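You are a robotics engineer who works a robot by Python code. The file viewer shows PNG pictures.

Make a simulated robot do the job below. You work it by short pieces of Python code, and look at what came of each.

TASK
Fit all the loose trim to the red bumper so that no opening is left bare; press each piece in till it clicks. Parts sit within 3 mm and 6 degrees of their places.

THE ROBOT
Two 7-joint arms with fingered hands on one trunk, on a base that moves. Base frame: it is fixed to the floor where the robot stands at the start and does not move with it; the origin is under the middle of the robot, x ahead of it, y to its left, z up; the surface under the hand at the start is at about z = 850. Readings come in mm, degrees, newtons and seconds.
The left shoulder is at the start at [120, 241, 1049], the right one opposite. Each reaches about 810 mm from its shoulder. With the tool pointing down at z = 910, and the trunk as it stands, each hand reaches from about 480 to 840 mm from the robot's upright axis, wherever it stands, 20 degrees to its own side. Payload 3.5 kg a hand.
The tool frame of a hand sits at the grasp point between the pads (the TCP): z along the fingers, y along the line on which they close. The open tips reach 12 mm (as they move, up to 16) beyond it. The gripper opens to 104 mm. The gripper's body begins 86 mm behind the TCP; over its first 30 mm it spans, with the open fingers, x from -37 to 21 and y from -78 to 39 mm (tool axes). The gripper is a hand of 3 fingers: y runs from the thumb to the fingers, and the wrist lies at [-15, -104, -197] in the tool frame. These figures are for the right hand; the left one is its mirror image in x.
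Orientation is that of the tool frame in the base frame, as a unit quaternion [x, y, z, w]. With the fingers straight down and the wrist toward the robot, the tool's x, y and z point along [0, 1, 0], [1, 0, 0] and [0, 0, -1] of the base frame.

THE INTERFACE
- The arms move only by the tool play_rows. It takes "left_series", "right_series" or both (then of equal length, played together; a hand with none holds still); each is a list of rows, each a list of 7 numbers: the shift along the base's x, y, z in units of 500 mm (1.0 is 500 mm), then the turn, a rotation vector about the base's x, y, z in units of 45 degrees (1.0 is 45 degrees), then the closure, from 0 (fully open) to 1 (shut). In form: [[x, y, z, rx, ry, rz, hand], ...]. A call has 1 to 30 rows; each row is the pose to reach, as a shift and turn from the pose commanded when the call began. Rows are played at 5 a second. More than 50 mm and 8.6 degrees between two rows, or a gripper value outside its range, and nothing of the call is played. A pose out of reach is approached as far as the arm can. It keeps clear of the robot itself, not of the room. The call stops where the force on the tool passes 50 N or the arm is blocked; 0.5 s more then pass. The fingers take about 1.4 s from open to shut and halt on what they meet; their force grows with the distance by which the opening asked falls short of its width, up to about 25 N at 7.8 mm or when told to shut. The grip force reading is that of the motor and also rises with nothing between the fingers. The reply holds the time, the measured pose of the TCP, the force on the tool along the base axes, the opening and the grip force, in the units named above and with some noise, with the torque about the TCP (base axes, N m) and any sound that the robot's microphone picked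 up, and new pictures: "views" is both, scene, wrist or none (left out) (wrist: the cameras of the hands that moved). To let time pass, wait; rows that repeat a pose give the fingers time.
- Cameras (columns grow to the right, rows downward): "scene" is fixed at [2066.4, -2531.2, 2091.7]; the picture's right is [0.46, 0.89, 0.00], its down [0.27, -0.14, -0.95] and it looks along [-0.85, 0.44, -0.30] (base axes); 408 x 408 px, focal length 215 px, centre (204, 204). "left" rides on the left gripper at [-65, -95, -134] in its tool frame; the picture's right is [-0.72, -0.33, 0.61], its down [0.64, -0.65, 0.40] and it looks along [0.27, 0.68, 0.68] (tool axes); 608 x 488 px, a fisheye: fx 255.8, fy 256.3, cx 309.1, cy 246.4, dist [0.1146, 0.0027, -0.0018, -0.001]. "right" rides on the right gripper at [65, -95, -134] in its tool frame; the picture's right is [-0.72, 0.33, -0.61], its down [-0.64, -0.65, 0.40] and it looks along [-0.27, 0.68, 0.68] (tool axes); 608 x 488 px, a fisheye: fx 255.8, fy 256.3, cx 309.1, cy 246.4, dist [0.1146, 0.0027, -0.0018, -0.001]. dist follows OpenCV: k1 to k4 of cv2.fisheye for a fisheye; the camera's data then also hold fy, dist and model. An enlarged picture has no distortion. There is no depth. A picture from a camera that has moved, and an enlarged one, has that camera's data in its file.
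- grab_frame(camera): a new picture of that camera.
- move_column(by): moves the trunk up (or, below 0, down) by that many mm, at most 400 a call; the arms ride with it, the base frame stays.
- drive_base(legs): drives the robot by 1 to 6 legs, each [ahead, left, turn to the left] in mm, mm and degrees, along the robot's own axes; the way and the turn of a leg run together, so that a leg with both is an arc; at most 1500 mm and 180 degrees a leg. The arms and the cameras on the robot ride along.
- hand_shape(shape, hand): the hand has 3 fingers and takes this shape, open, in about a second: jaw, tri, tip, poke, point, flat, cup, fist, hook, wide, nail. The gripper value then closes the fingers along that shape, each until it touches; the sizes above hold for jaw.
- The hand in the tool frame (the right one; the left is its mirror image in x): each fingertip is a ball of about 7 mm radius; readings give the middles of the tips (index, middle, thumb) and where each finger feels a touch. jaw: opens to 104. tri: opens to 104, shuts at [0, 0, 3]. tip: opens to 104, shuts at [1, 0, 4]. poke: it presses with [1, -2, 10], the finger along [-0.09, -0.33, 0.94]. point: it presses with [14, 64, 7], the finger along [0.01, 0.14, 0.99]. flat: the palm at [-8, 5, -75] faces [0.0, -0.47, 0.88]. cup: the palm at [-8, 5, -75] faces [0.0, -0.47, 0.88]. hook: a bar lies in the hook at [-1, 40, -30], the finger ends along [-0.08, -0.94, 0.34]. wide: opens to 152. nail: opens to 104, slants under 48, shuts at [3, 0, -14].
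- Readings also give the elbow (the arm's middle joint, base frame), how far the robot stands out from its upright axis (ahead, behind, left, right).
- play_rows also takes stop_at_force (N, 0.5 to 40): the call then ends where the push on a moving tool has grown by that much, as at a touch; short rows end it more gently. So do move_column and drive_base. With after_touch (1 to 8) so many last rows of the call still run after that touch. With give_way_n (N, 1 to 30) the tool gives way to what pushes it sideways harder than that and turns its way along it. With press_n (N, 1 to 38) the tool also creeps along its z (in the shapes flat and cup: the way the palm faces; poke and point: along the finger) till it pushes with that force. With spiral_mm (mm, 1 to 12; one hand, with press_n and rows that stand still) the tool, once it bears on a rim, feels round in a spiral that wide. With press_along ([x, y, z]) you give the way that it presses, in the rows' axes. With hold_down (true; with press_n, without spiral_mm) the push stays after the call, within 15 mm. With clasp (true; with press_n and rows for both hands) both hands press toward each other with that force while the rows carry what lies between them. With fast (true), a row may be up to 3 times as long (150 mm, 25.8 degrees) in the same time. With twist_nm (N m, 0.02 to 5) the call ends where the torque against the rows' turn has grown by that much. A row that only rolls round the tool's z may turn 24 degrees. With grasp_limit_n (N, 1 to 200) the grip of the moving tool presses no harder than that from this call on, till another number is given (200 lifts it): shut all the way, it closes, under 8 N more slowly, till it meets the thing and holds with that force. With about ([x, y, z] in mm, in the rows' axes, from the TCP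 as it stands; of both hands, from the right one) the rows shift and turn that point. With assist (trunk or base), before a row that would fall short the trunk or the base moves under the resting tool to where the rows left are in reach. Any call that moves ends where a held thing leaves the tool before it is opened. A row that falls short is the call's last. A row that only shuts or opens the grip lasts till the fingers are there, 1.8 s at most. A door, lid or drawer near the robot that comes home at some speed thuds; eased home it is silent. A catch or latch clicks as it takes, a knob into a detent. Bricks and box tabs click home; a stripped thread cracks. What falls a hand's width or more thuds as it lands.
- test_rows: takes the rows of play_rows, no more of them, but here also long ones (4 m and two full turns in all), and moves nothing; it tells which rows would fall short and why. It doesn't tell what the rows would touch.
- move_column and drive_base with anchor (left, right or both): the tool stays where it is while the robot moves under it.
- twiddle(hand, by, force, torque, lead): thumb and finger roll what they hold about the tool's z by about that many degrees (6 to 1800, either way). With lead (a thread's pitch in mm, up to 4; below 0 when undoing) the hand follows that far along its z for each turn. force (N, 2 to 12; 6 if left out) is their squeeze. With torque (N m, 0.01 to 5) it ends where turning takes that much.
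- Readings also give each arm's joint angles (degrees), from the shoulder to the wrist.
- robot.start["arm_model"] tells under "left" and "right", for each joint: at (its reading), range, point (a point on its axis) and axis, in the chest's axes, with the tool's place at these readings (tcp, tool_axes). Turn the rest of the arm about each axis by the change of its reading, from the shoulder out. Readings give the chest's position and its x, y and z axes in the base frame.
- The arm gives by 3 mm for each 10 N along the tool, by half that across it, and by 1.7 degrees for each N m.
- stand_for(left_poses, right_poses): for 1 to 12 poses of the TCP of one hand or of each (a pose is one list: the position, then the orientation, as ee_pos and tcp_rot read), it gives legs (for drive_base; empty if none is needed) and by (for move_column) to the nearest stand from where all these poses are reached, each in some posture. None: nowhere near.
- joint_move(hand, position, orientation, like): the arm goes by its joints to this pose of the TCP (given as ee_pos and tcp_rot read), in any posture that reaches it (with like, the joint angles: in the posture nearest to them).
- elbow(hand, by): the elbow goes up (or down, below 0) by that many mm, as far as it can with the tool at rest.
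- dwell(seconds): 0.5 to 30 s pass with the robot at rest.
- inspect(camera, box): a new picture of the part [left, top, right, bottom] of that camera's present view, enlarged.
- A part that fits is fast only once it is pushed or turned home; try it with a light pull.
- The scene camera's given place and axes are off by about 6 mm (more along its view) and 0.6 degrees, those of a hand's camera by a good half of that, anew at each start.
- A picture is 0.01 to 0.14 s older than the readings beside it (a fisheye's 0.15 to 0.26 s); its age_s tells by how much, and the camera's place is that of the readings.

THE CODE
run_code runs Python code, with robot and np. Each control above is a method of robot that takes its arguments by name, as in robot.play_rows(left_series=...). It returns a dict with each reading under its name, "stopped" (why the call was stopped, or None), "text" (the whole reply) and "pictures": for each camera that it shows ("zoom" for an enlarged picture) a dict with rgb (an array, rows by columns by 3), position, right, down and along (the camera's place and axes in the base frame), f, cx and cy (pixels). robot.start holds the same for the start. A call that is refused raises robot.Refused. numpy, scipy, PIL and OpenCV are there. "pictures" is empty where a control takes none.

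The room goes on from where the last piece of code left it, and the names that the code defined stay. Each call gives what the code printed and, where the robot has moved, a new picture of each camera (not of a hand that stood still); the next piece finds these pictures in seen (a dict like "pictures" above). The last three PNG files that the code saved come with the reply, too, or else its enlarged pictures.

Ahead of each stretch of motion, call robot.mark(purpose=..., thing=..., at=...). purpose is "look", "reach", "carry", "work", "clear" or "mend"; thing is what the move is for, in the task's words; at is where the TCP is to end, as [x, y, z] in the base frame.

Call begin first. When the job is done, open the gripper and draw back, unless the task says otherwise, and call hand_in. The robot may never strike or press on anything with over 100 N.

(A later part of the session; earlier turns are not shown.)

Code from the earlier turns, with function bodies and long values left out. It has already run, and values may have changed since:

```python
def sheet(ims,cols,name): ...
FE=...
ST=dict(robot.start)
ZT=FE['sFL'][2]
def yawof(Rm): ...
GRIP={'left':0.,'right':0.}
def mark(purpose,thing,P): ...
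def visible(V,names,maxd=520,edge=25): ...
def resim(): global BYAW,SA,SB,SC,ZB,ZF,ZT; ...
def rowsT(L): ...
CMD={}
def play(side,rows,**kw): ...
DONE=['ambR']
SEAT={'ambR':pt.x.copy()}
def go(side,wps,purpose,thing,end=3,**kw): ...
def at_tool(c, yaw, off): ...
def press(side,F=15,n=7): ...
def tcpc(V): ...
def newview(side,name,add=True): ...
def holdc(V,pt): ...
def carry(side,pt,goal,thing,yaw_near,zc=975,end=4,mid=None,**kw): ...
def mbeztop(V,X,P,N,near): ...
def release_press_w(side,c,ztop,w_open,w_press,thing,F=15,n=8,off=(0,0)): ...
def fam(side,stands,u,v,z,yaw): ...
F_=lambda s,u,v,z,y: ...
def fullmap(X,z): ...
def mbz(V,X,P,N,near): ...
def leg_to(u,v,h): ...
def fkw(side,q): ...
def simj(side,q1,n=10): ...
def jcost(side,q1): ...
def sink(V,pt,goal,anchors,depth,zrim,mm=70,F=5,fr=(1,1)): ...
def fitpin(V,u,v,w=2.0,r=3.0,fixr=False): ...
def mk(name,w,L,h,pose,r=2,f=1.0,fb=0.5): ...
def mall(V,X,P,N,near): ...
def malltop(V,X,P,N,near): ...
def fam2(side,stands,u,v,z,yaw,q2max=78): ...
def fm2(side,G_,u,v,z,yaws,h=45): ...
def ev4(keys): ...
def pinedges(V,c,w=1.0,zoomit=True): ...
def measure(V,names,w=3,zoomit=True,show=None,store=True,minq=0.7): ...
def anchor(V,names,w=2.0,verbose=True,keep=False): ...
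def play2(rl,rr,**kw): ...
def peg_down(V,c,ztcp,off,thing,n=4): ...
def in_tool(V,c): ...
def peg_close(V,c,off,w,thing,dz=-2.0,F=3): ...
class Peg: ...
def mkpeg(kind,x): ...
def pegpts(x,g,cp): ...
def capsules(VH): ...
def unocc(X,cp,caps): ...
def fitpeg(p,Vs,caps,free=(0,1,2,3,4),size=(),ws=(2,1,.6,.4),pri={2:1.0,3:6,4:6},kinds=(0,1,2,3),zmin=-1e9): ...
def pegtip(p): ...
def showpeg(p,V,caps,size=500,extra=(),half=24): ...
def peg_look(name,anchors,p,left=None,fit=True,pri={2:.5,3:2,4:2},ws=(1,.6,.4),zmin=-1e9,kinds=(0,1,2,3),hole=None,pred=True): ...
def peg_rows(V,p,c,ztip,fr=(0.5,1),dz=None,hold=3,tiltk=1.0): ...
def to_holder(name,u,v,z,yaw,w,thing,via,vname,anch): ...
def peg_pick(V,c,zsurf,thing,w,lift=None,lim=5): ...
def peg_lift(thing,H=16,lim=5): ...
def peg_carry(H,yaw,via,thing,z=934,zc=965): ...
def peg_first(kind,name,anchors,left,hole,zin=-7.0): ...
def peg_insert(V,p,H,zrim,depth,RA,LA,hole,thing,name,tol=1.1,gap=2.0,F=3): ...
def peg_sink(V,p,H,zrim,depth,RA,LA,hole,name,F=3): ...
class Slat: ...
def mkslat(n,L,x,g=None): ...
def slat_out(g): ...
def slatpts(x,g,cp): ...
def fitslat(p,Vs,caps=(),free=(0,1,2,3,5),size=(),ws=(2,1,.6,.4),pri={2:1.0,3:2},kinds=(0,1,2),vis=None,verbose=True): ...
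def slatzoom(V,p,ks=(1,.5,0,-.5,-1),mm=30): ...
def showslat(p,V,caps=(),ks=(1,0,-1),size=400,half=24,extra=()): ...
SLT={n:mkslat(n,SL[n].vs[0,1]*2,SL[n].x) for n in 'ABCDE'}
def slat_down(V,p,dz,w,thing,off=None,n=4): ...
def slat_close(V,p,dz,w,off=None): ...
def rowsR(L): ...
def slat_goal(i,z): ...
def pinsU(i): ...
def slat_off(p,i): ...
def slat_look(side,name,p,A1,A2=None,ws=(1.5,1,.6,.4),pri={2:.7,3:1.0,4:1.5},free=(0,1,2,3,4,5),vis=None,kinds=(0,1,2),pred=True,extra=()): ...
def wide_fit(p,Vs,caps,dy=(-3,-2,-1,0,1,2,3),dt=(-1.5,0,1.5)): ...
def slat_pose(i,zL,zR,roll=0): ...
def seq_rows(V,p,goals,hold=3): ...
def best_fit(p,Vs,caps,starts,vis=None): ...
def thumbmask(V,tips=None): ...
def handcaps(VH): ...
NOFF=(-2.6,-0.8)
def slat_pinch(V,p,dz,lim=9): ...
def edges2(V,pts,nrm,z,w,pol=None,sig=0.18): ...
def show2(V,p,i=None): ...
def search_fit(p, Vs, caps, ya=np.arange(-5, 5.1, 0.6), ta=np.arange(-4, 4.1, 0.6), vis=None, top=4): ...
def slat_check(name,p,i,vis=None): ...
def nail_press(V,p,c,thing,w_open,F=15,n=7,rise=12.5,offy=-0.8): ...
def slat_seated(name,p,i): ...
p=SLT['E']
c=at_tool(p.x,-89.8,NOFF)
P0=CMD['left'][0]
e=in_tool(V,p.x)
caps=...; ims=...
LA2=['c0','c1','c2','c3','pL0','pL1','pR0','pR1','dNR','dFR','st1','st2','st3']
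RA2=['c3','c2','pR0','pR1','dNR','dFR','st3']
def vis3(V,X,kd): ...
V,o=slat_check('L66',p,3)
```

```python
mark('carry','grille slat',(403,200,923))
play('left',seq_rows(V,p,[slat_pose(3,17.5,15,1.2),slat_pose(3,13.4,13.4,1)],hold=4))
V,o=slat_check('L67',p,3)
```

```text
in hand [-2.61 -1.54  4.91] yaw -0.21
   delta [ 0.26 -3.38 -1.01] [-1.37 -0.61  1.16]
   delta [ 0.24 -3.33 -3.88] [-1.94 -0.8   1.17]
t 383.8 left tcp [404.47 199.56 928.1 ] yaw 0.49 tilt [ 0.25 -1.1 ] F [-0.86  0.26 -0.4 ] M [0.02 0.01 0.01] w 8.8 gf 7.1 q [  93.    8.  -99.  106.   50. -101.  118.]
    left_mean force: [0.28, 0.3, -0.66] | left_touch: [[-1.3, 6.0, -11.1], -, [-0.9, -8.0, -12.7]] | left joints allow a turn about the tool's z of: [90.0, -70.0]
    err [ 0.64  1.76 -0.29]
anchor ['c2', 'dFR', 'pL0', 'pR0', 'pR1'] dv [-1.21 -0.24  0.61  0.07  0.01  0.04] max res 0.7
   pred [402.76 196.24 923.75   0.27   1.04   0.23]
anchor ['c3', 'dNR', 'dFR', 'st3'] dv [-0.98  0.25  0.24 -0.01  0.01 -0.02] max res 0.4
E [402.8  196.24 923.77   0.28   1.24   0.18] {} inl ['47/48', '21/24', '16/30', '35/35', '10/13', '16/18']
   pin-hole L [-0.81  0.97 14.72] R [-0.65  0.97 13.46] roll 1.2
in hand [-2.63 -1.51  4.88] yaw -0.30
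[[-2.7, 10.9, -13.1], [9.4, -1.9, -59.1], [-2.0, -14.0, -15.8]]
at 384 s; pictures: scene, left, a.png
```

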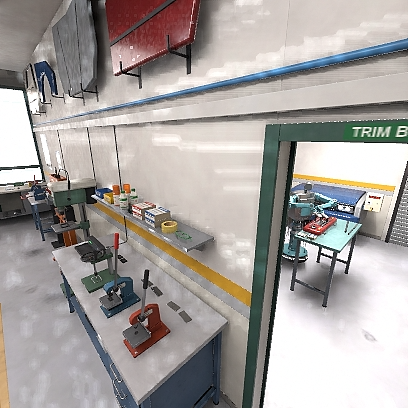

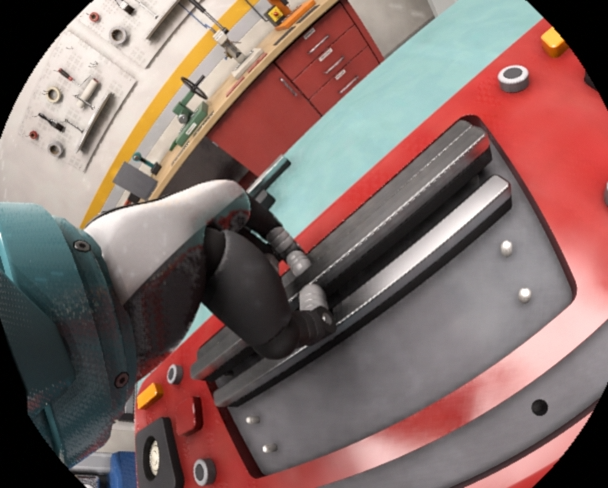

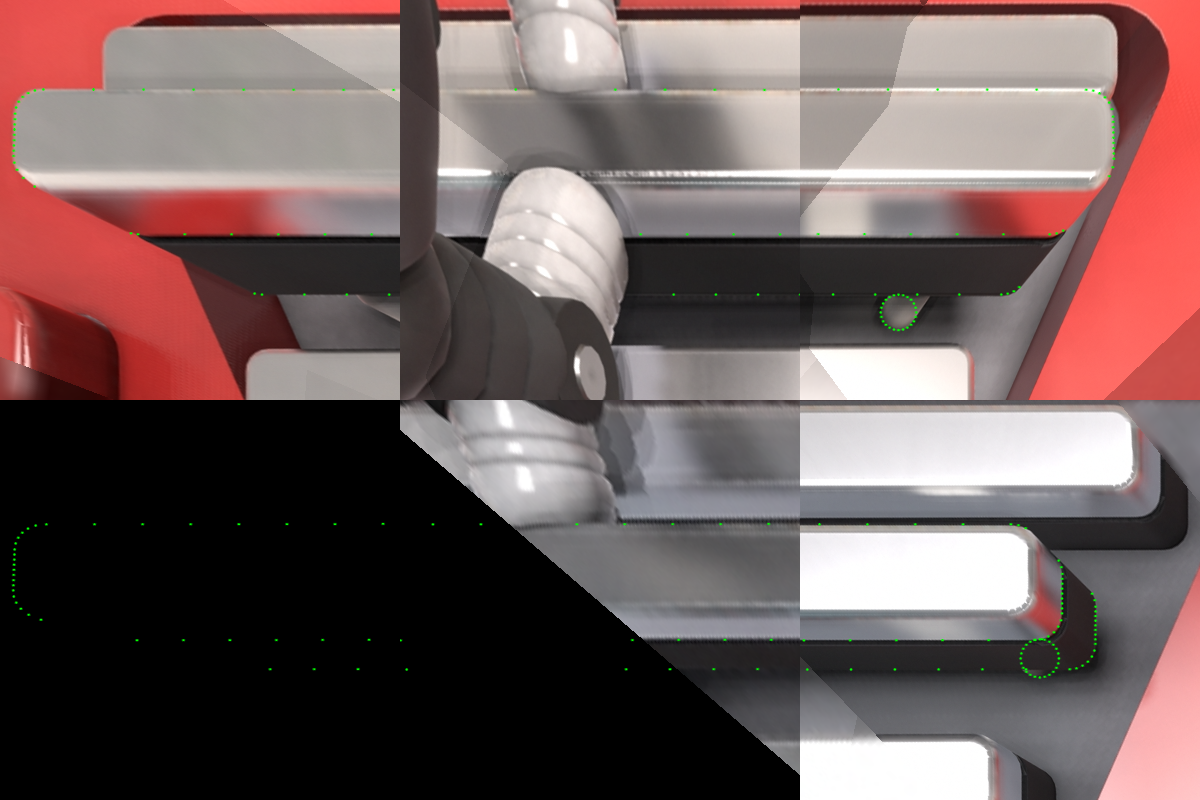

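```python
r=play('left',seq_rows(V,p,[slat_pose(3,z,z,1) for z in (13.2,11,8.8,7)],hold=3),stop_at_force=4)
V,o=slat_check('L68',p,3)
```

```text
in hand [-2.63 -1.51  4.88] yaw -0.30
   delta [-0.75  1.   -0.9 ] [-0.28 -0.24  0.04]
   delta [-0.75  1.   -3.1 ] [-0.28 -0.24  0.04]
   delta [-0.75  1.   -5.3 ] [-0.28 -0.24  0.04]
   delta [-0.75  1.   -7.1 ] [-0.28 -0.24  0.04]
t 385.4 left tcp [402.71 200.3  923.8 ] yaw 0.49 tilt [-0.16 -1.7 ] F [-1.13  0.75  1.4 ] M [-0.   -0.04  0.  ] w 8.8 gf 6.9 q [  92.    9. -100.  106.   48. -101.  119.]
    left_touch: [[-1.1, 7.2, -10.4], -, [-0.6, -8.7, -12.8]] | left joints allow a turn about the tool's z of: [90.0, -70.0] | stopped in row 5 (left hand): the force on the tool changed by as much as was asked; the commanded pose now lies on the row's line, as far along as the tool got
    err [-0.37  1.49  2.51]
anchor ['c2', 'dFR', 'pL0', 'pL1', 'pR0', 'pR1'] dv [ 0.39  0.68  0.54 -0.    0.04  0.  ] max res 0.7
   pred [401.95 197.85 919.11  -0.06   0.84   0.17]
anchor ['c3', 'dNR', 'dFR', 'st3'] dv [-1.03  0.26  0.38 -0.02  0.01 -0.02] max res 0.4
E [401.93 197.87 919.12  -0.05   0.58   0.14] {} inl ['49/49', '12/20', '17/49', '36/36', '10/10', '18/18']
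   pin-hole L [-0.02 -0.66  9.33] R [ 0.3  -0.66  9.55] roll 0.6
in hand [-2.6  -1.52  4.87] yaw -0.34
[[-2.7, 10.9, -13.1], [9.4, -1.9, -59.1], [-2.0, -14.0, -15.8]]
at 385 s; pictures: scene, left, a.png
```

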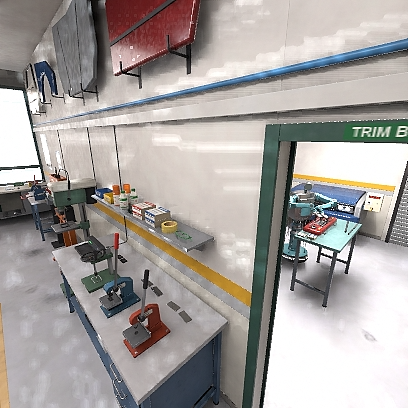

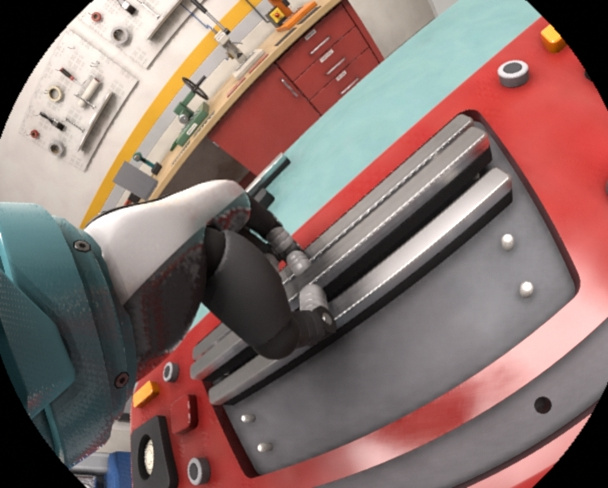

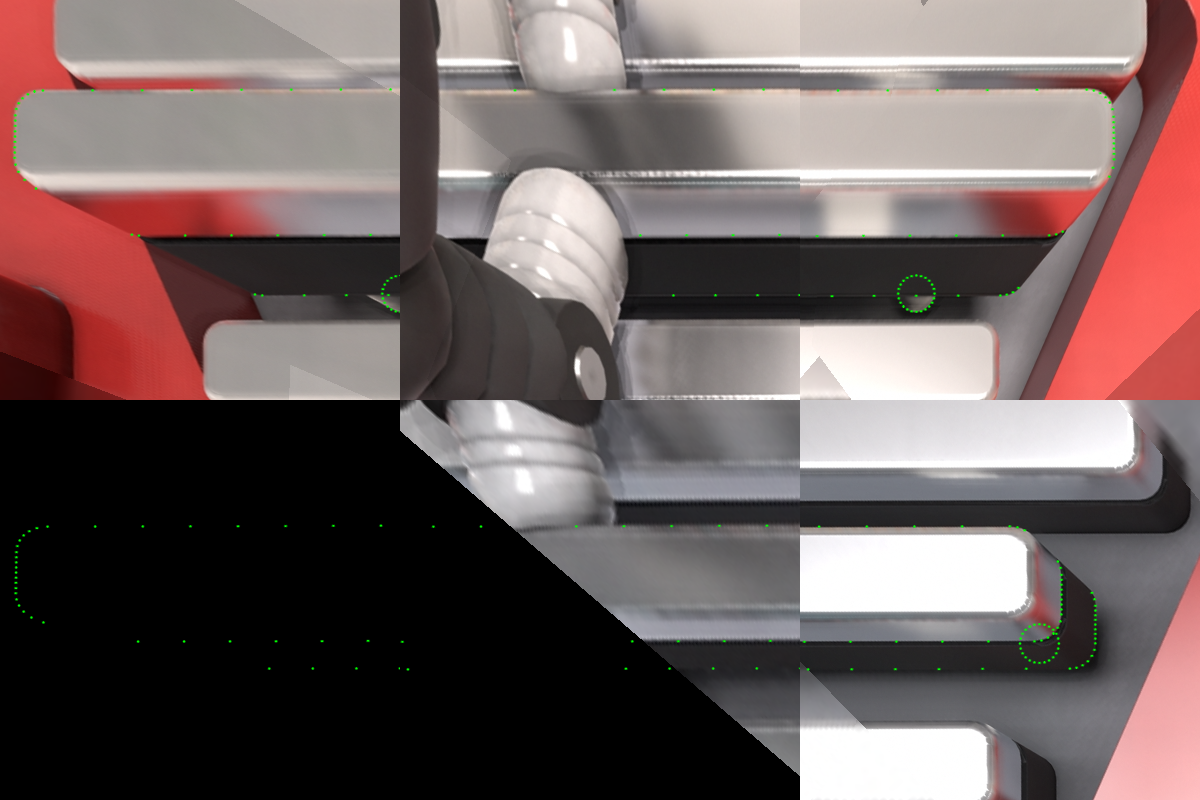

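```python
mark('clear','grille slat',CMD['left'][0])
r=play('left',rowsT([(0,0,0,0,15.5)]*2)); print(ST['left_fingertips'])
p.x=np.array(slat_goal(3,ZF+2.5)); V=slat_look('left','L69',p,LA2,RA2,free=None,pred=False)
best_fit(p,[V,V.other],V.caps,[np.array([0,0,z,t,0,0]) for z,t in ((0,0),(3,0),(6,0),(3,1.2),(3,-1.2))]); o=slat_off(p,3); show2(V,p)
```

```text
t 386.9 left tcp [402.17 200.25 924.1 ] yaw 0.39 tilt [-0.21 -1.44] F [-1.93 -0.88  0.7 ] M [-0.05  0.05 -0.06] w 16.4 gf 0.0 q [  92.    9. -100.  106.   49. -101.  119.]
    left_mean force: [-0.53, -0.18, 1.0] | left_touch: [[-5.6, 16.7, -6.7], -, [-1.7, -18.8, -7.8]] | left joints allow a turn about the tool's z of: [90.0, -70.0]
    err [-0.54 -0.05  0.3 ]
[[-3.3, 13.1, -14.3], [9.4, -1.9, -59.1], [-1.7, -17.0, -16.0]]
anchor ['c2', 'dFR', 'pL0', 'pL1', 'pR0', 'pR1'] dv [ 0.45  0.67  0.67 -0.    0.04 -0.01] max res 0.6
anchor ['c3', 'dNR', 'dFR', 'st3'] dv [-1.04  0.24  0.25 -0.02  0.01 -0.02] max res 0.3
   scores [np.int64(187), np.int64(158), np.int64(144), np.int64(126), np.int64(120)]
E [401.69 197.08 910.67  -0.02   0.19   0.18] {} inl ['53/53', '20/20', '20/40', '36/36', '3/13', '19/19']
   pin-hole L [0.31 0.13 0.95] R [0.43 0.13 1.04] roll 0.2
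at 387 s; pictures: scene, left, a.png
```

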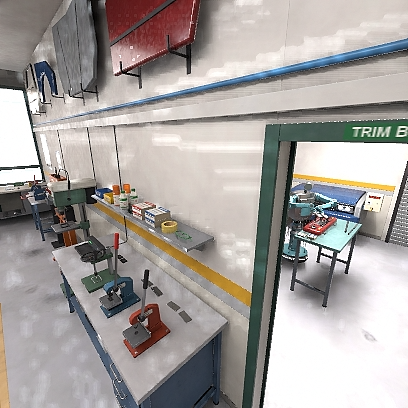

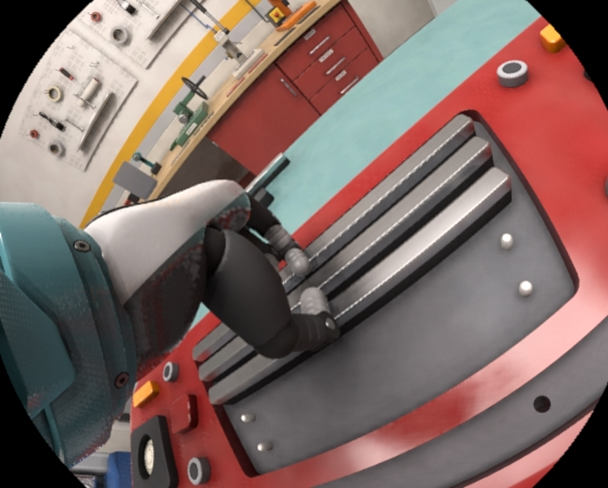

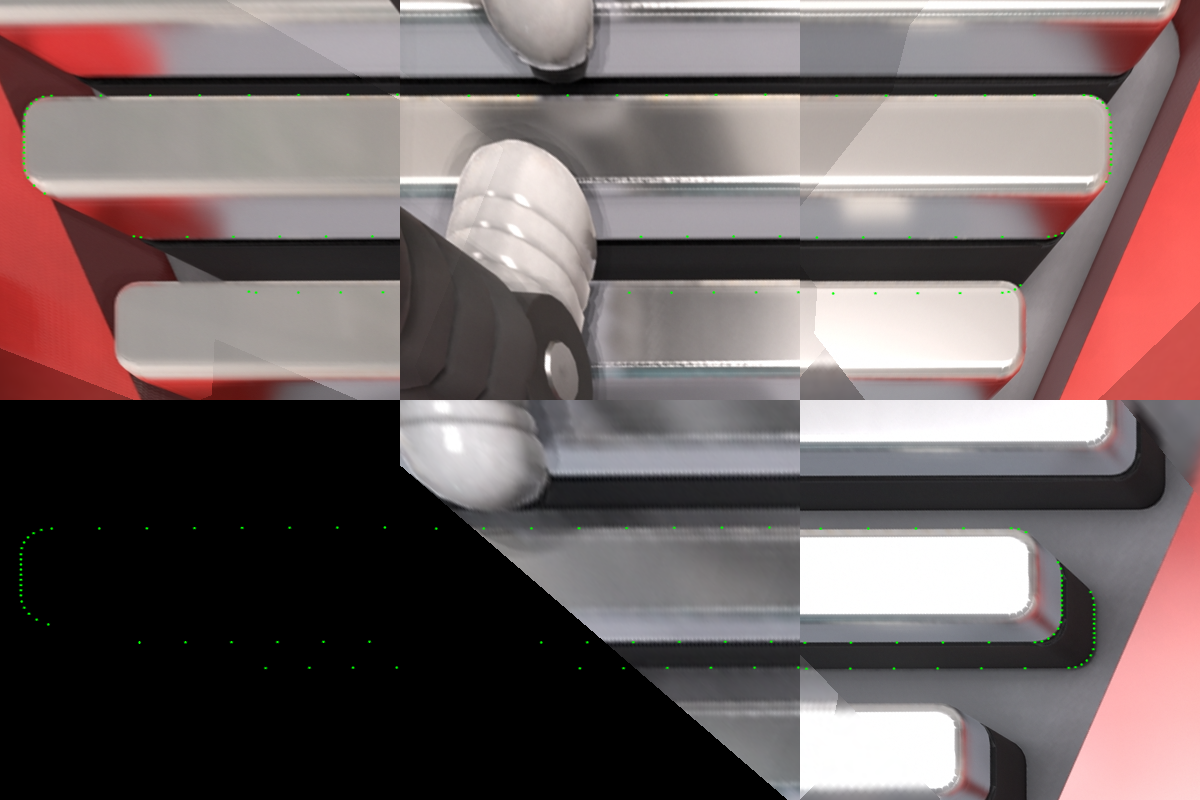

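```python
def top_press(V,c,thing,rise,F=25,n=9,offy=-1.5):
    side=V.cam; P,Rm=tcpc(V); d=np.clip(at_tool(c,yawof(Rm),(2.8 if side=='right' else -2.8,offy))-P[:2],-2,2); mark('work',thing,(P[0]+d[0],P[1]+d[1],P[2]-1)); w0=104*(1-GRIP[side])
    play(side,rowsT([(d[0]*.6,d[1]*.6,rise*.7,0,w0),(d[0],d[1],rise,0,w0),(d[0],d[1],rise,0,0)]),grasp_limit_n=200); r=press(side,F,n); print('   tips',ST[side+'_fingertips']); CMD[side]=(CMD[side][0]-[0,0,2.5],CMD[side][1]); return r
r=top_press(V,slat_goal(3,ZF),'grille slat',5.5)
V,o=slat_seated('L70',p,3)
```

```text
t 388.9 left tcp [402.91 199.93 930.  ] yaw 0.39 tilt [-0.23 -1.6 ] F [-0.4 -0.3  0.6] M [-0.02  0.03  0.03] w 0.0 gf 13.9 q [  93.    9.  -99.  106.   49. -101.  119.]
    left joints allow a turn about the tool's z of: [90.0, -70.0]
    err [-0.49  0.    0.7 ]
t 390.9 left tcp [405.02 200.34 923.7 ] yaw 0.65 tilt [-0.77 -2.02] F [-1.97  5.28 24.4 ] M [-0.16  0.05  0.03] w 0.0 gf 25.2 q [  92.    9. -100.  106.   47. -100.  119.]
    left_mean force: [-2.51, 3.49, 18.9] | left joints allow a turn about the tool's z of: [90.0, -70.0] | heard: snap
    err [ 1.61  0.42 -5.6 ]
   tips [[-4.8, 3.0, -15.5], [9.1, -1.3, -59.3], [-2.2, -7.3, -15.7]]
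anchor ['c2', 'dFR', 'pL0', 'pL1', 'pR0', 'pR1'] dv [-0.09  0.29 -0.11  0.08  0.08  0.  ] max res 0.5
anchor ['c3', 'dNR', 'dFR', 'st3', 'pR1'] dv [ 0.05  0.74  0.27  0.05  0.05 -0.  ] max res 0.8
   scores [np.int64(202), np.int64(201), np.int64(171)]
E [401.93 197.27 909.48   0.01   0.02   0.19] {} inl ['49/49', '21/21', '23/50', '36/36', '16/16', '19/19']
   pin-hole L [ 0.09 -0.06 -0.17] R [ 0.17 -0.06 -0.23] roll 0.0
at 391 s; pictures: scene, left, a.png
```

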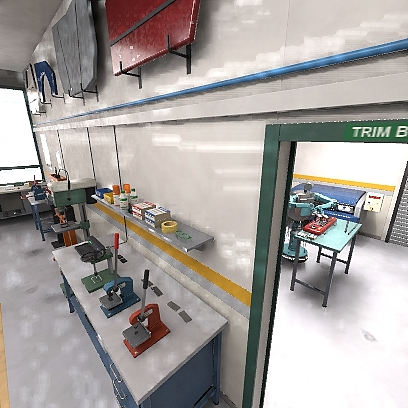

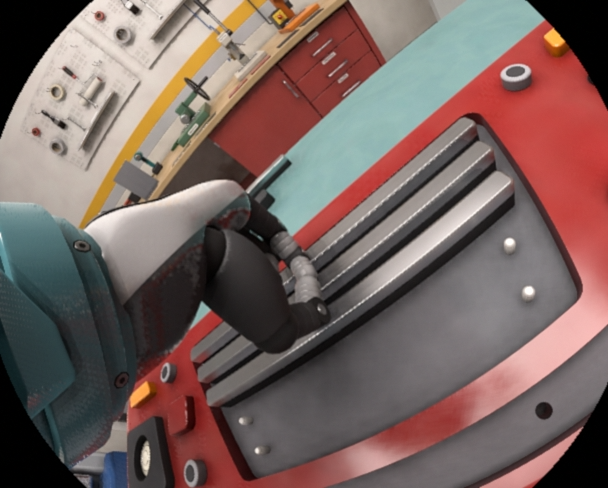

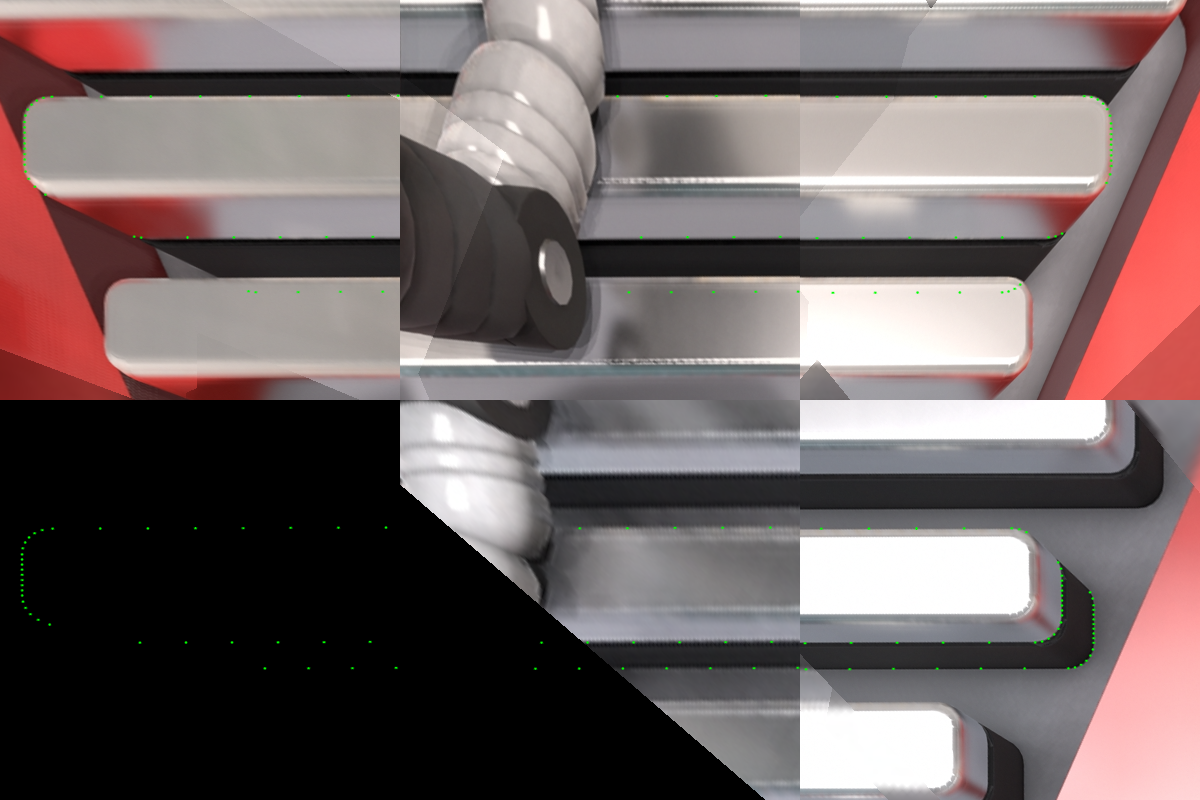

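```python
SEAT['E']=p.x.copy(); DONE.append('E')
def slat_fetch(p,name,dz,lim,via=(),anch=('st1','st2','st3','st0')):
    c=at_tool(p.x,p.x[5],NOFF); P0=CMD['left'][0]
    go('left',[(P0[0],P0[1],960,0)]+list(via)+[(c[0],c[1],945,p.x[5]),(c[0],c[1],880,p.x[5])],'reach','grille slat',end=4,w=27,gfrom=.15,gto=.5)
    V=newview('left',name,add=False); anchor(V,visible(V,anch,maxd=600)); caps=handcaps(V); slatzoom(V,p); fitslat(p,[V],caps,free=(0,1,5),ws=(3,2,1,.6,.4)); print(in_tool(V,p.x)); sheet(showslat(p,V,caps,half=30),3,'a.png'); return V
def slat_take(V,p,name,dz,lim,anch=('st1','st2','st3','st0')):
    slat_down(V,p,dz,25,'grille slat',off=NOFF)
    V=newview('left',name,add=False); anchor(V,visible(V,anch,maxd=600)); caps=handcaps(V); slatzoom(V,p); fitslat(p,[V],caps,free=(0,1,2,5),ws=(2,1,.6,.4),pri={2:1}); e=in_tool(V,p.x); print(e,ST['left_fingertips']); ims=showslat(p,V,caps,half=30)
    if abs(e[1])<4 and abs(e[2]-(p.h+dz))<2.5 and abs(ST['left_contact_force'][2])<2:
        slat_pinch(V,p,dz,lim=lim)
        V=newview('left',name+'b',add=False); anchor(V,visible(V,anch,maxd=600)); caps=handcaps(V); slatzoom(V,p); fitslat(p,[V],caps,free=(0,1,2,4,5),ws=(4,3,2,1,.6,.4),pri={2:.5}); holdc(V,p); ims+=showslat(p,V,caps,half=30)
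    else: print('NOT CLOSED')
    sheet(ims,3,'a.png'); return V
p=SLT['B']; V=slat_fetch(p,'L71',-17.5,7)
```

```text
t 394.3 left tcp [714.08 294.78 879.  ] yaw 0.07 tilt [0.44 0.18] F [0.01 0.73 0.2 ] M [ 0.02  0.01 -0.01] w 26.1 gf 0.1 q [ 86.  11. -95.  36.  57. -55.  59.]
    left_mean force: [-0.19, 0.25, -0.06] | left joints allow a turn about the tool's z of: [40.0, -10.0]
    err [-1.92 -1.57 -1.  ]
anchor ['st2', 'st3'] dv [-0.64  0.4  -0.06 -0.02 -0.02 -0.  ] max res 0.1
B [716.39 293.26 849.5    0.     0.     0.46] {} inl ['25/25', '26/26', '25/25', '28/28', '4/4', '4/4']
[-1.63  0.96 29.53]
at 394 s; pictures: scene, left, a.png
```

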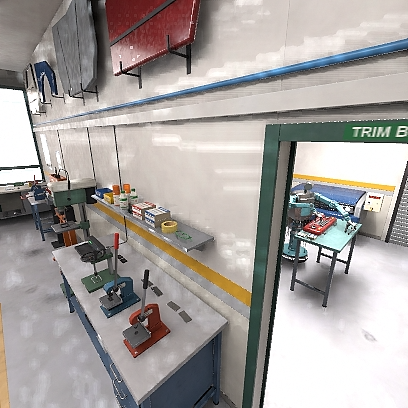

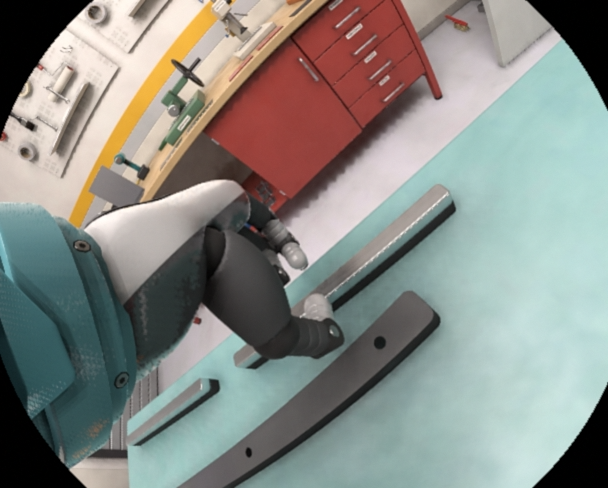

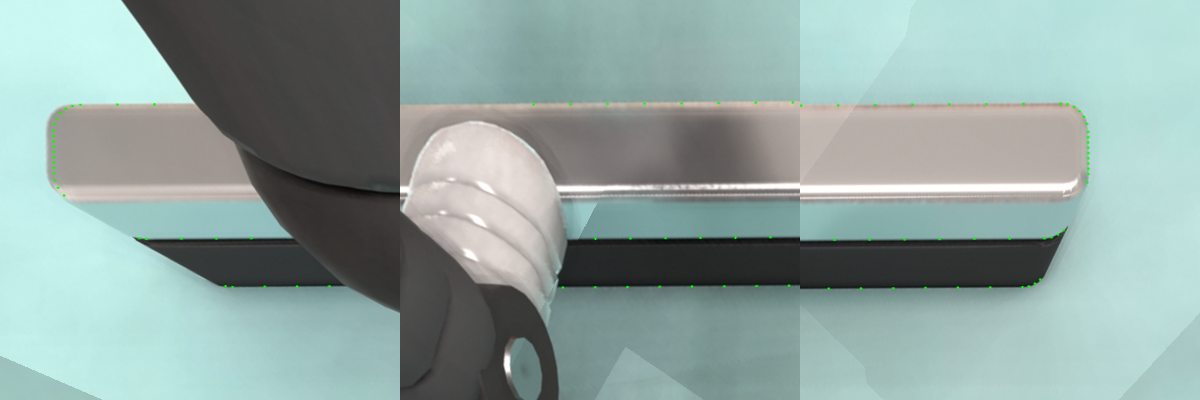

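```python
p.x[2]+=0.6; p.x[0]-=0.4; p.x[1]+=0.2; fitslat(p,[V],handcaps(V),free=(0,1,2,5),ws=(1,.6,.4),pri={2:1})
V=slat_take(V,p,'L72',-17.5,7)
if ST['left_gripper_force']>4:
    carry('left',p,slat_goal(0,ZF+20),'grille slat',0,zc=962)
    V,o=slat_check('L73',p,0)
```

```text
B [716.01 293.42 850.13   0.     0.     0.45] {} inl ['25/25', '26/26', '25/25', '32/32', '4/4', '3/4']
   move [  1.29   1.35 -24.61]
t 396.0 left tcp [715.15 295.92 859.1 ] yaw 0.81 tilt [0.25 0.62] F [ 1.57 -0.68  7.7 ] M [-0.02  0.34  0.07] w 25.4 gf 0.0 q [ 84.   8. -94.  28.  57. -51.  56.]
    left_mean force: [1.09, -0.45, 7.65] | left_touch: [-, -, [-1.1, -45.0, -11.8]] | left joints allow a turn about the tool's z of: [30.0, -10.0]
    err [-2.14 -1.77  3.71]
anchor ['st2', 'st3'] dv [-0.24 -0.83  0.24  0.03 -0.01  0.02] max res 0.1
B [716.02 293.66 849.78   0.     0.     0.46] {} inl ['28/28', '26/26', '26/26', '32/32', '4/4', '3/3']
[-2.99 -0.94  7.98] [[-2.2, 20.4, -13.0], [8.3, -3.5, -46.9], [-1.5, -20.7, -15.2]]
NOT CLOSED
at 396 s; pictures: scene, left, a.png
```

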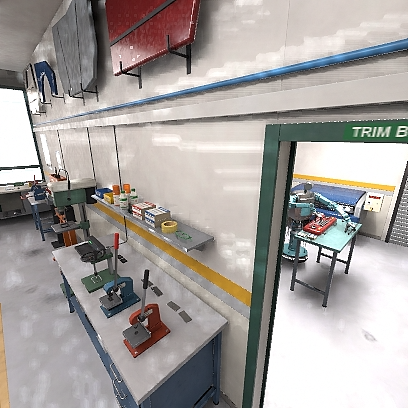

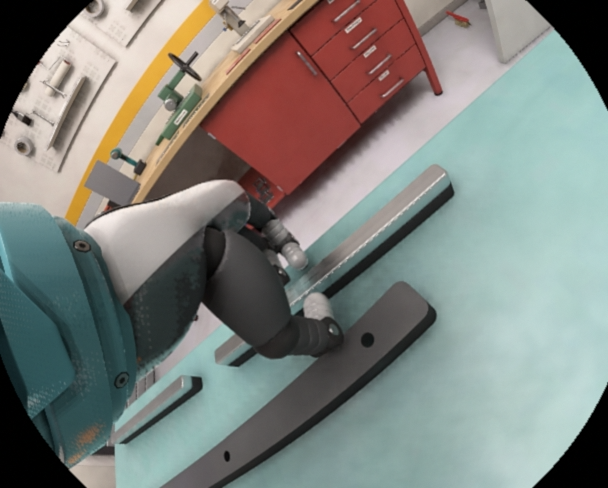

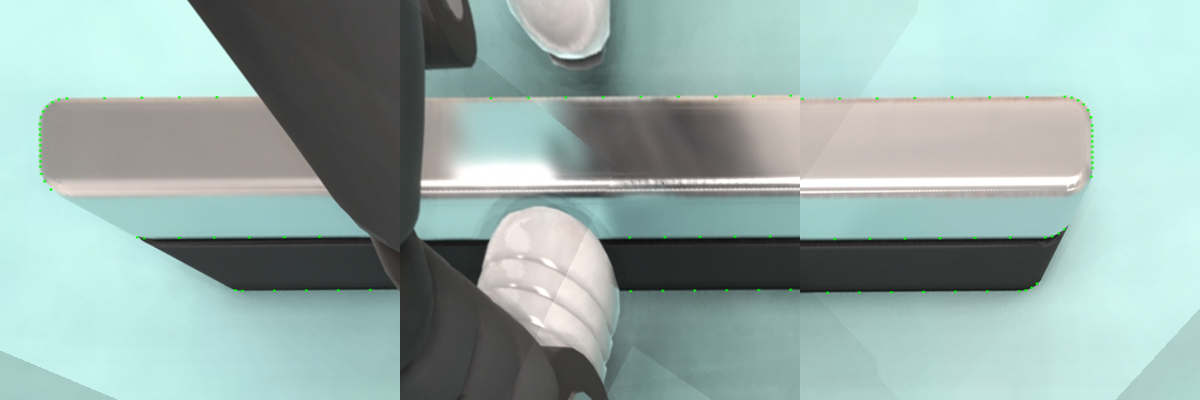

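```python
mark('reach','grille slat',(715,296,855))
r=play('left',rowsR([(-0.4,0,2.5,0,2,0,22),(-0.8,0,1.5,0,3.5,0,19)]+[(-0.8,0,-0.3,0,3.5,0,19)]*4)); print(ST['left_fingertips'])
V=newview('left','L74',add=False); anchor(V,['st2','st3']); caps=handcaps(V); slatzoom(V,p); fitslat(p,[V],caps,free=(0,1,2,5),ws=(2,1,.6,.4),pri={2:1}); P,Rm=tcpc(V); print(in_tool(V,p.x+[0,0,21.8,0,0,0]),P)
measure(V,['st2','st3'],store=False,zoomit=False); sheet(showslat(p,V,caps,half=30),3,'a.png')
```

```text
t 397.9 left tcp [714.02 297.41 855.4 ] yaw 0.65 tilt [0.61 3.76] F [0.25 0.13 0.  ] M [0.03 0.03 0.02] w 19.7 gf 0.1 q [ 84.  -1. -91.  10.  65. -50.  42.]
    left_mean force: [-0.47, 0.23, 2.04] | left joints allow a turn about the tool's z of: [0.0, 0.0] | stopped in row 6 (left hand): the held thing left the tool; the commanded pose is now the measured one
    err [-2.47 -0.29  0.31]
[[-2.1, 18.4, -14.4], [9.2, -3.3, -46.9], [-1.7, -18.7, -14.9]]
anchor ['st2', 'st3'] dv [-0.54 -0.75  2.27  0.03 -0.01 -0.08] max res 0.4
B [716.68 293.64 849.96   0.     0.     0.5 ] {} inl ['26/26', '25/25', '27/27', '33/33', '4/4', '3/3']
[ -4.45  -0.14 -17.67] [715.63 298.28 854.17]
L74 st2 [640.76 408.2    3.89   0.     1.  ] d [0.03 0.06]
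L74 st3 [662.84 276.91   3.91   0.     1.  ] d [-0.04 -0.02]
at 398 s; pictures: scene, left, a.png
```

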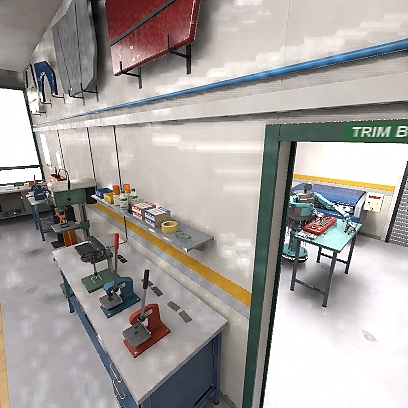

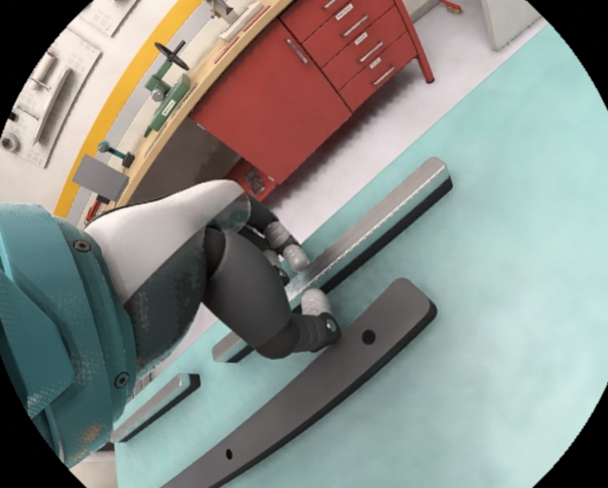

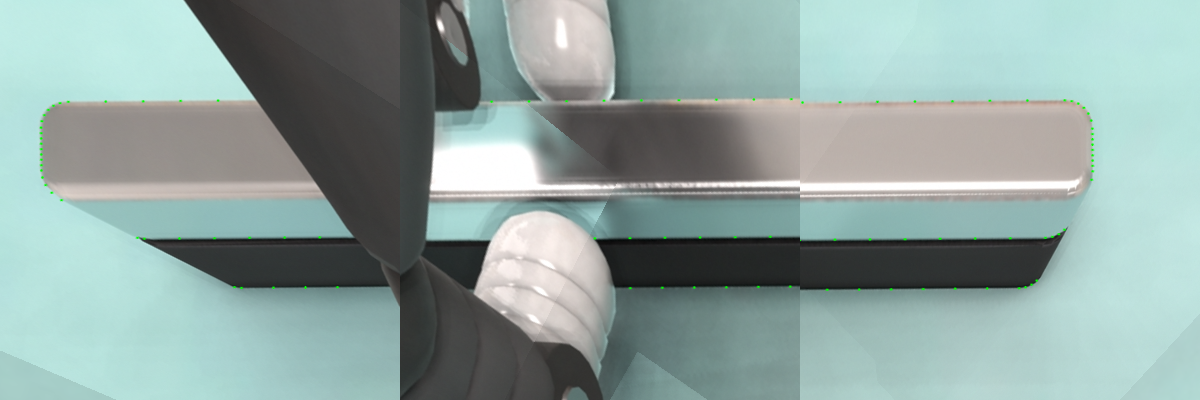

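```python
r=play('left',[[0,0,0,0,0,0,1.0]]*2,grasp_limit_n=7); print(ST['left_fingertips'])
V=newview('left','L75',add=False); anchor(V,['st2','st3']); caps=handcaps(V); slatzoom(V,p); fitslat(p,[V],caps,free=(0,1,2,4,5),ws=(4,3,2,1,.6,.4),pri={2:.5}); holdc(V,p); sheet(showslat(p,V,caps,half=30),3,'b.png')
if ST['left_gripper_force']>4 and ST['left_grip_width']>5:
    carry('left',p,slat_goal(0,ZF+20),'grille slat',0,zc=962)
    V,o=slat_check('L76',p,0)
```

```text
t 399.4 left tcp [714.02 297.41 855.5 ] yaw 0.74 tilt [0.61 3.76] F [-0.34 -0.11  0.5 ] M [-0.01 -0.01  0.03] w 9.9 gf 6.6 q [ 84.  -1. -91.  10.  65. -50.  43.]
    left_mean force: [-0.01, 0.23, 0.04] | left_touch: [[-1.6, 5.6, -10.8], -, [-1.7, -8.3, -14.3]] | left joints allow a turn about the tool's z of: [0.0, 0.0]
    err [0.  0.  0.1]
[[-3.1, 11.2, -15.0], [9.5, -2.8, -53.6], [-2.6, -14.3, -15.2]]
anchor ['st2', 'st3'] dv [-0.39 -0.67  2.29  0.03 -0.   -0.09] max res 0.4
B [714.09 292.85 850.25   0.     6.09   2.72] {} inl ['18/18', '25/26', '26/26', '28/28', '2/3', '3/3']
in hand [-5.38 -1.31  3.88] yaw 2.00
to [328.2  202.32 933.67] -1.762955310606692 [ 0.55 -2.44]
t 403.4 left tcp [328.46 202.92 932.4 ] yaw -1.81 tilt [ 0.85 -2.35] F [-0.03  0.95 -0.3 ] M [-0.01 -0.02 -0.02] w 9.2 gf 7.3 q [ 101.   -0. -106.  115.   59. -102.  135.]
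    left_mean force: [0.09, -0.08, -0.64] | left_touch: [[-2.3, 5.7, -10.4], -, [-2.3, -7.6, -14.3]] | left joints allow a turn about the tool's z of: [100.0, -50.0]
    err [ 0.26  0.6  -1.27]
anchor ['c0', 'c1', 'c2', 'dFR'] dv [-0.94 -1.08  0.81  0.03 -0.01  0.02] max res 0.5
   pred [326.66 197.51 929.14   0.23   0.01   0.25]
anchor ['c3', 'dNR', 'dFR', 'st3'] dv [ 0.85  0.86 -0.25  0.09  0.08  0.07] max res 0.7
   scores [np.int64(119), np.int64(107), np.int64(106), np.int64(106)]
B [326.82 197.56 928.61   0.92  -1.32  -2.42] {} inl ['22/22', '26/26', '26/26', '32/32', '3/4', '3/4']
   pin-hole L [-4.21 -0.45 20.53] R [ 4.35 -0.64 17.32] roll -1.3
in hand [-5.34 -1.18  4.41] yaw -0.70
[[-2.7, 11.5, -13.1], [8.9, -2.7, -59.0], [-2.0, -13.2, -15.9]]
at 403 s; pictures: scene, left, b.png, a.png
```

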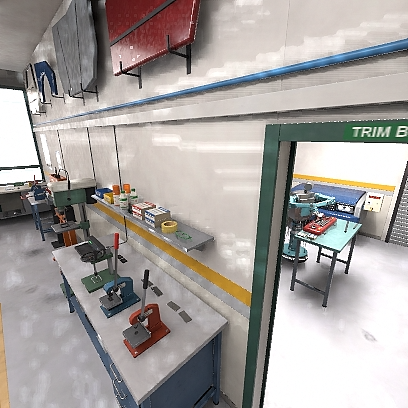

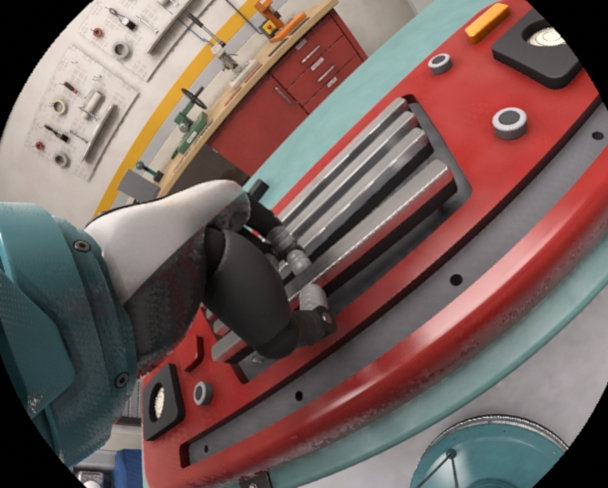

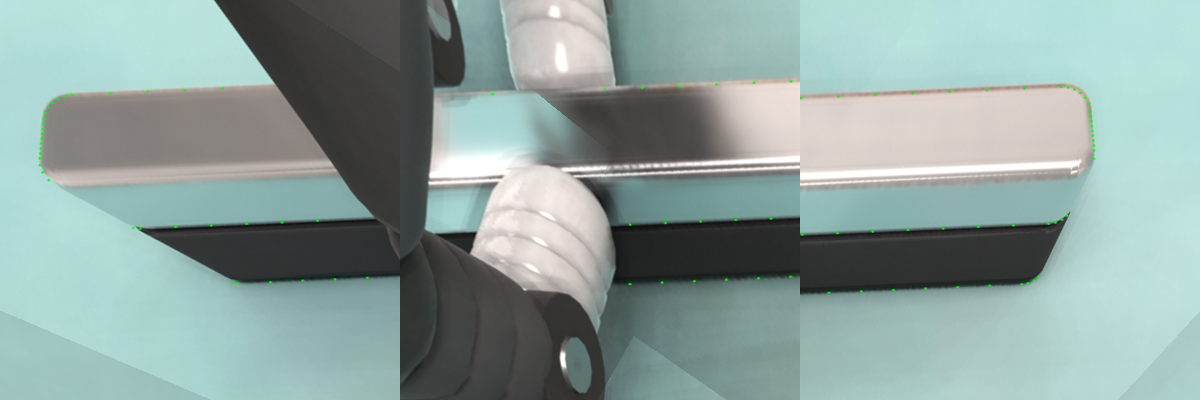

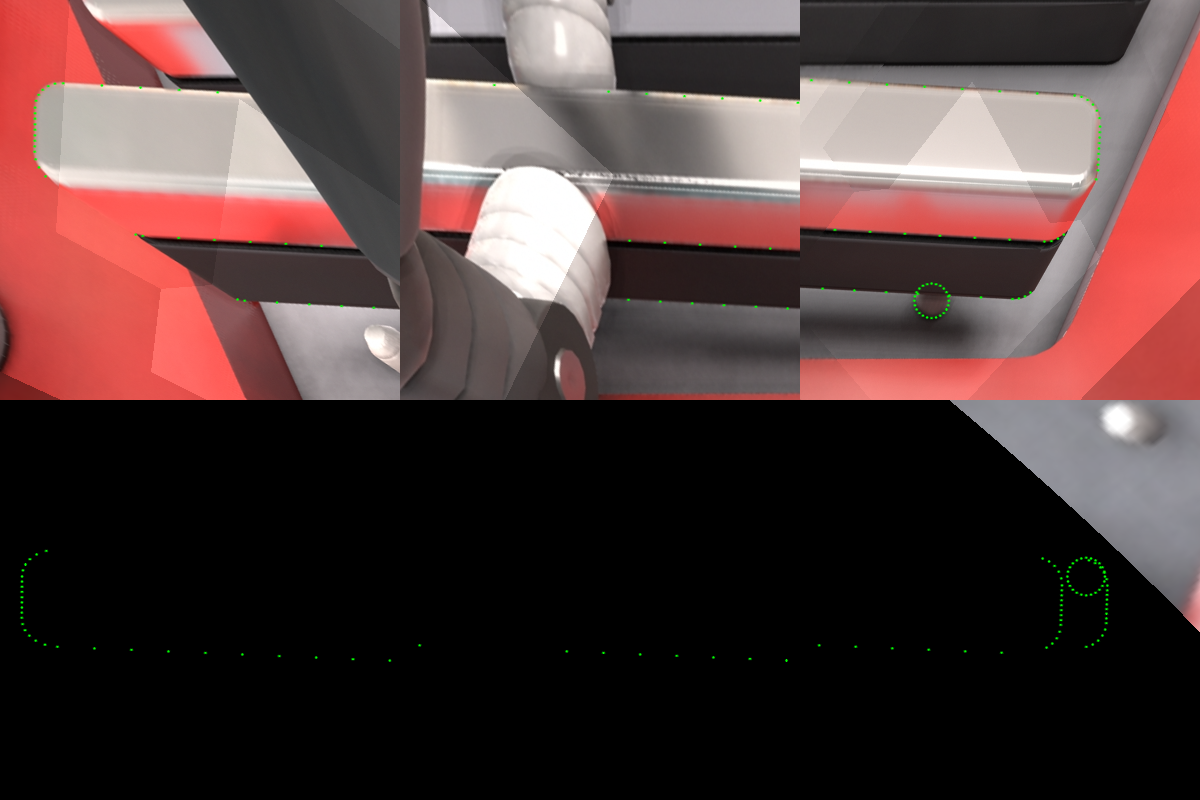

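```python
mark('carry','grille slat',(328,202,917))
play('left',seq_rows(V,p,[slat_pose(0,17.5,16.5,0),slat_pose(0,13.4,13.4,0)],hold=4))
V,o=slat_check('L77',p,0)
if np.hypot(o[:,0],o[:,1]).max()<1.9 and o[:,2].min()>11.3:
    r=play('left',seq_rows(V,p,[slat_pose(0,z,z,0) for z in (12.8,10,7,4)],hold=3),stop_at_force=4)
    V,o=slat_check('L78',p,0)
```

```text
in hand [-5.34 -1.18  4.41] yaw -0.70
   delta [-0.07 -0.45 -2.01] [-0.65  1.3   2.63]
   delta [-0.07 -0.42 -5.64] [-0.95  1.3   2.62]
t 404.7 left tcp [328.73 202.42 926.9 ] yaw 0.90 tilt [-0.5  -1.24] F [-0.27 -0.55  0.3 ] M [ 0.01 -0.03 -0.01] w 9.2 gf 6.9 q [ 100.    0. -106.  114.   59. -102.  137.]
    left_mean force: [0.1, 0.03, -0.7] | left_touch: [[-2.2, 5.5, -10.9], -, [-1.7, -8.1, -13.5]] | left joints allow a turn about the tool's z of: [110.0, -50.0]
    err [ 0.6   0.53 -1.13]
anchor ['c0', 'c1', 'c2', 'dNR', 'dFR', 'st3'] dv [ 0.39 -0.21 -1.34 -0.01  0.04  0.01] max res 0.8
   pred [327.84 196.89 922.57  -0.21  -0.18   0.21]
anchor ['c3', 'dNR', 'dFR', 'st3'] dv [ 0.87  0.86 -0.21  0.09  0.07  0.07] max res 0.7
B [328.36 196.42 922.11   0.34  -0.76   0.62] {} inl ['27/27', '17/25', '26/26', '32/32', '2/5', '6/7']
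   pin-hole L [-0.78  0.6  12.96] R [-2.16  0.59 11.89] roll -0.8
in hand [-5.82 -0.67  4.89] yaw -0.31
[[-2.7, 11.5, -13.1], [8.9, -2.7, -59.0], [-2.0, -13.2, -15.9]]
at 405 s; pictures: scene, left, a.png
```

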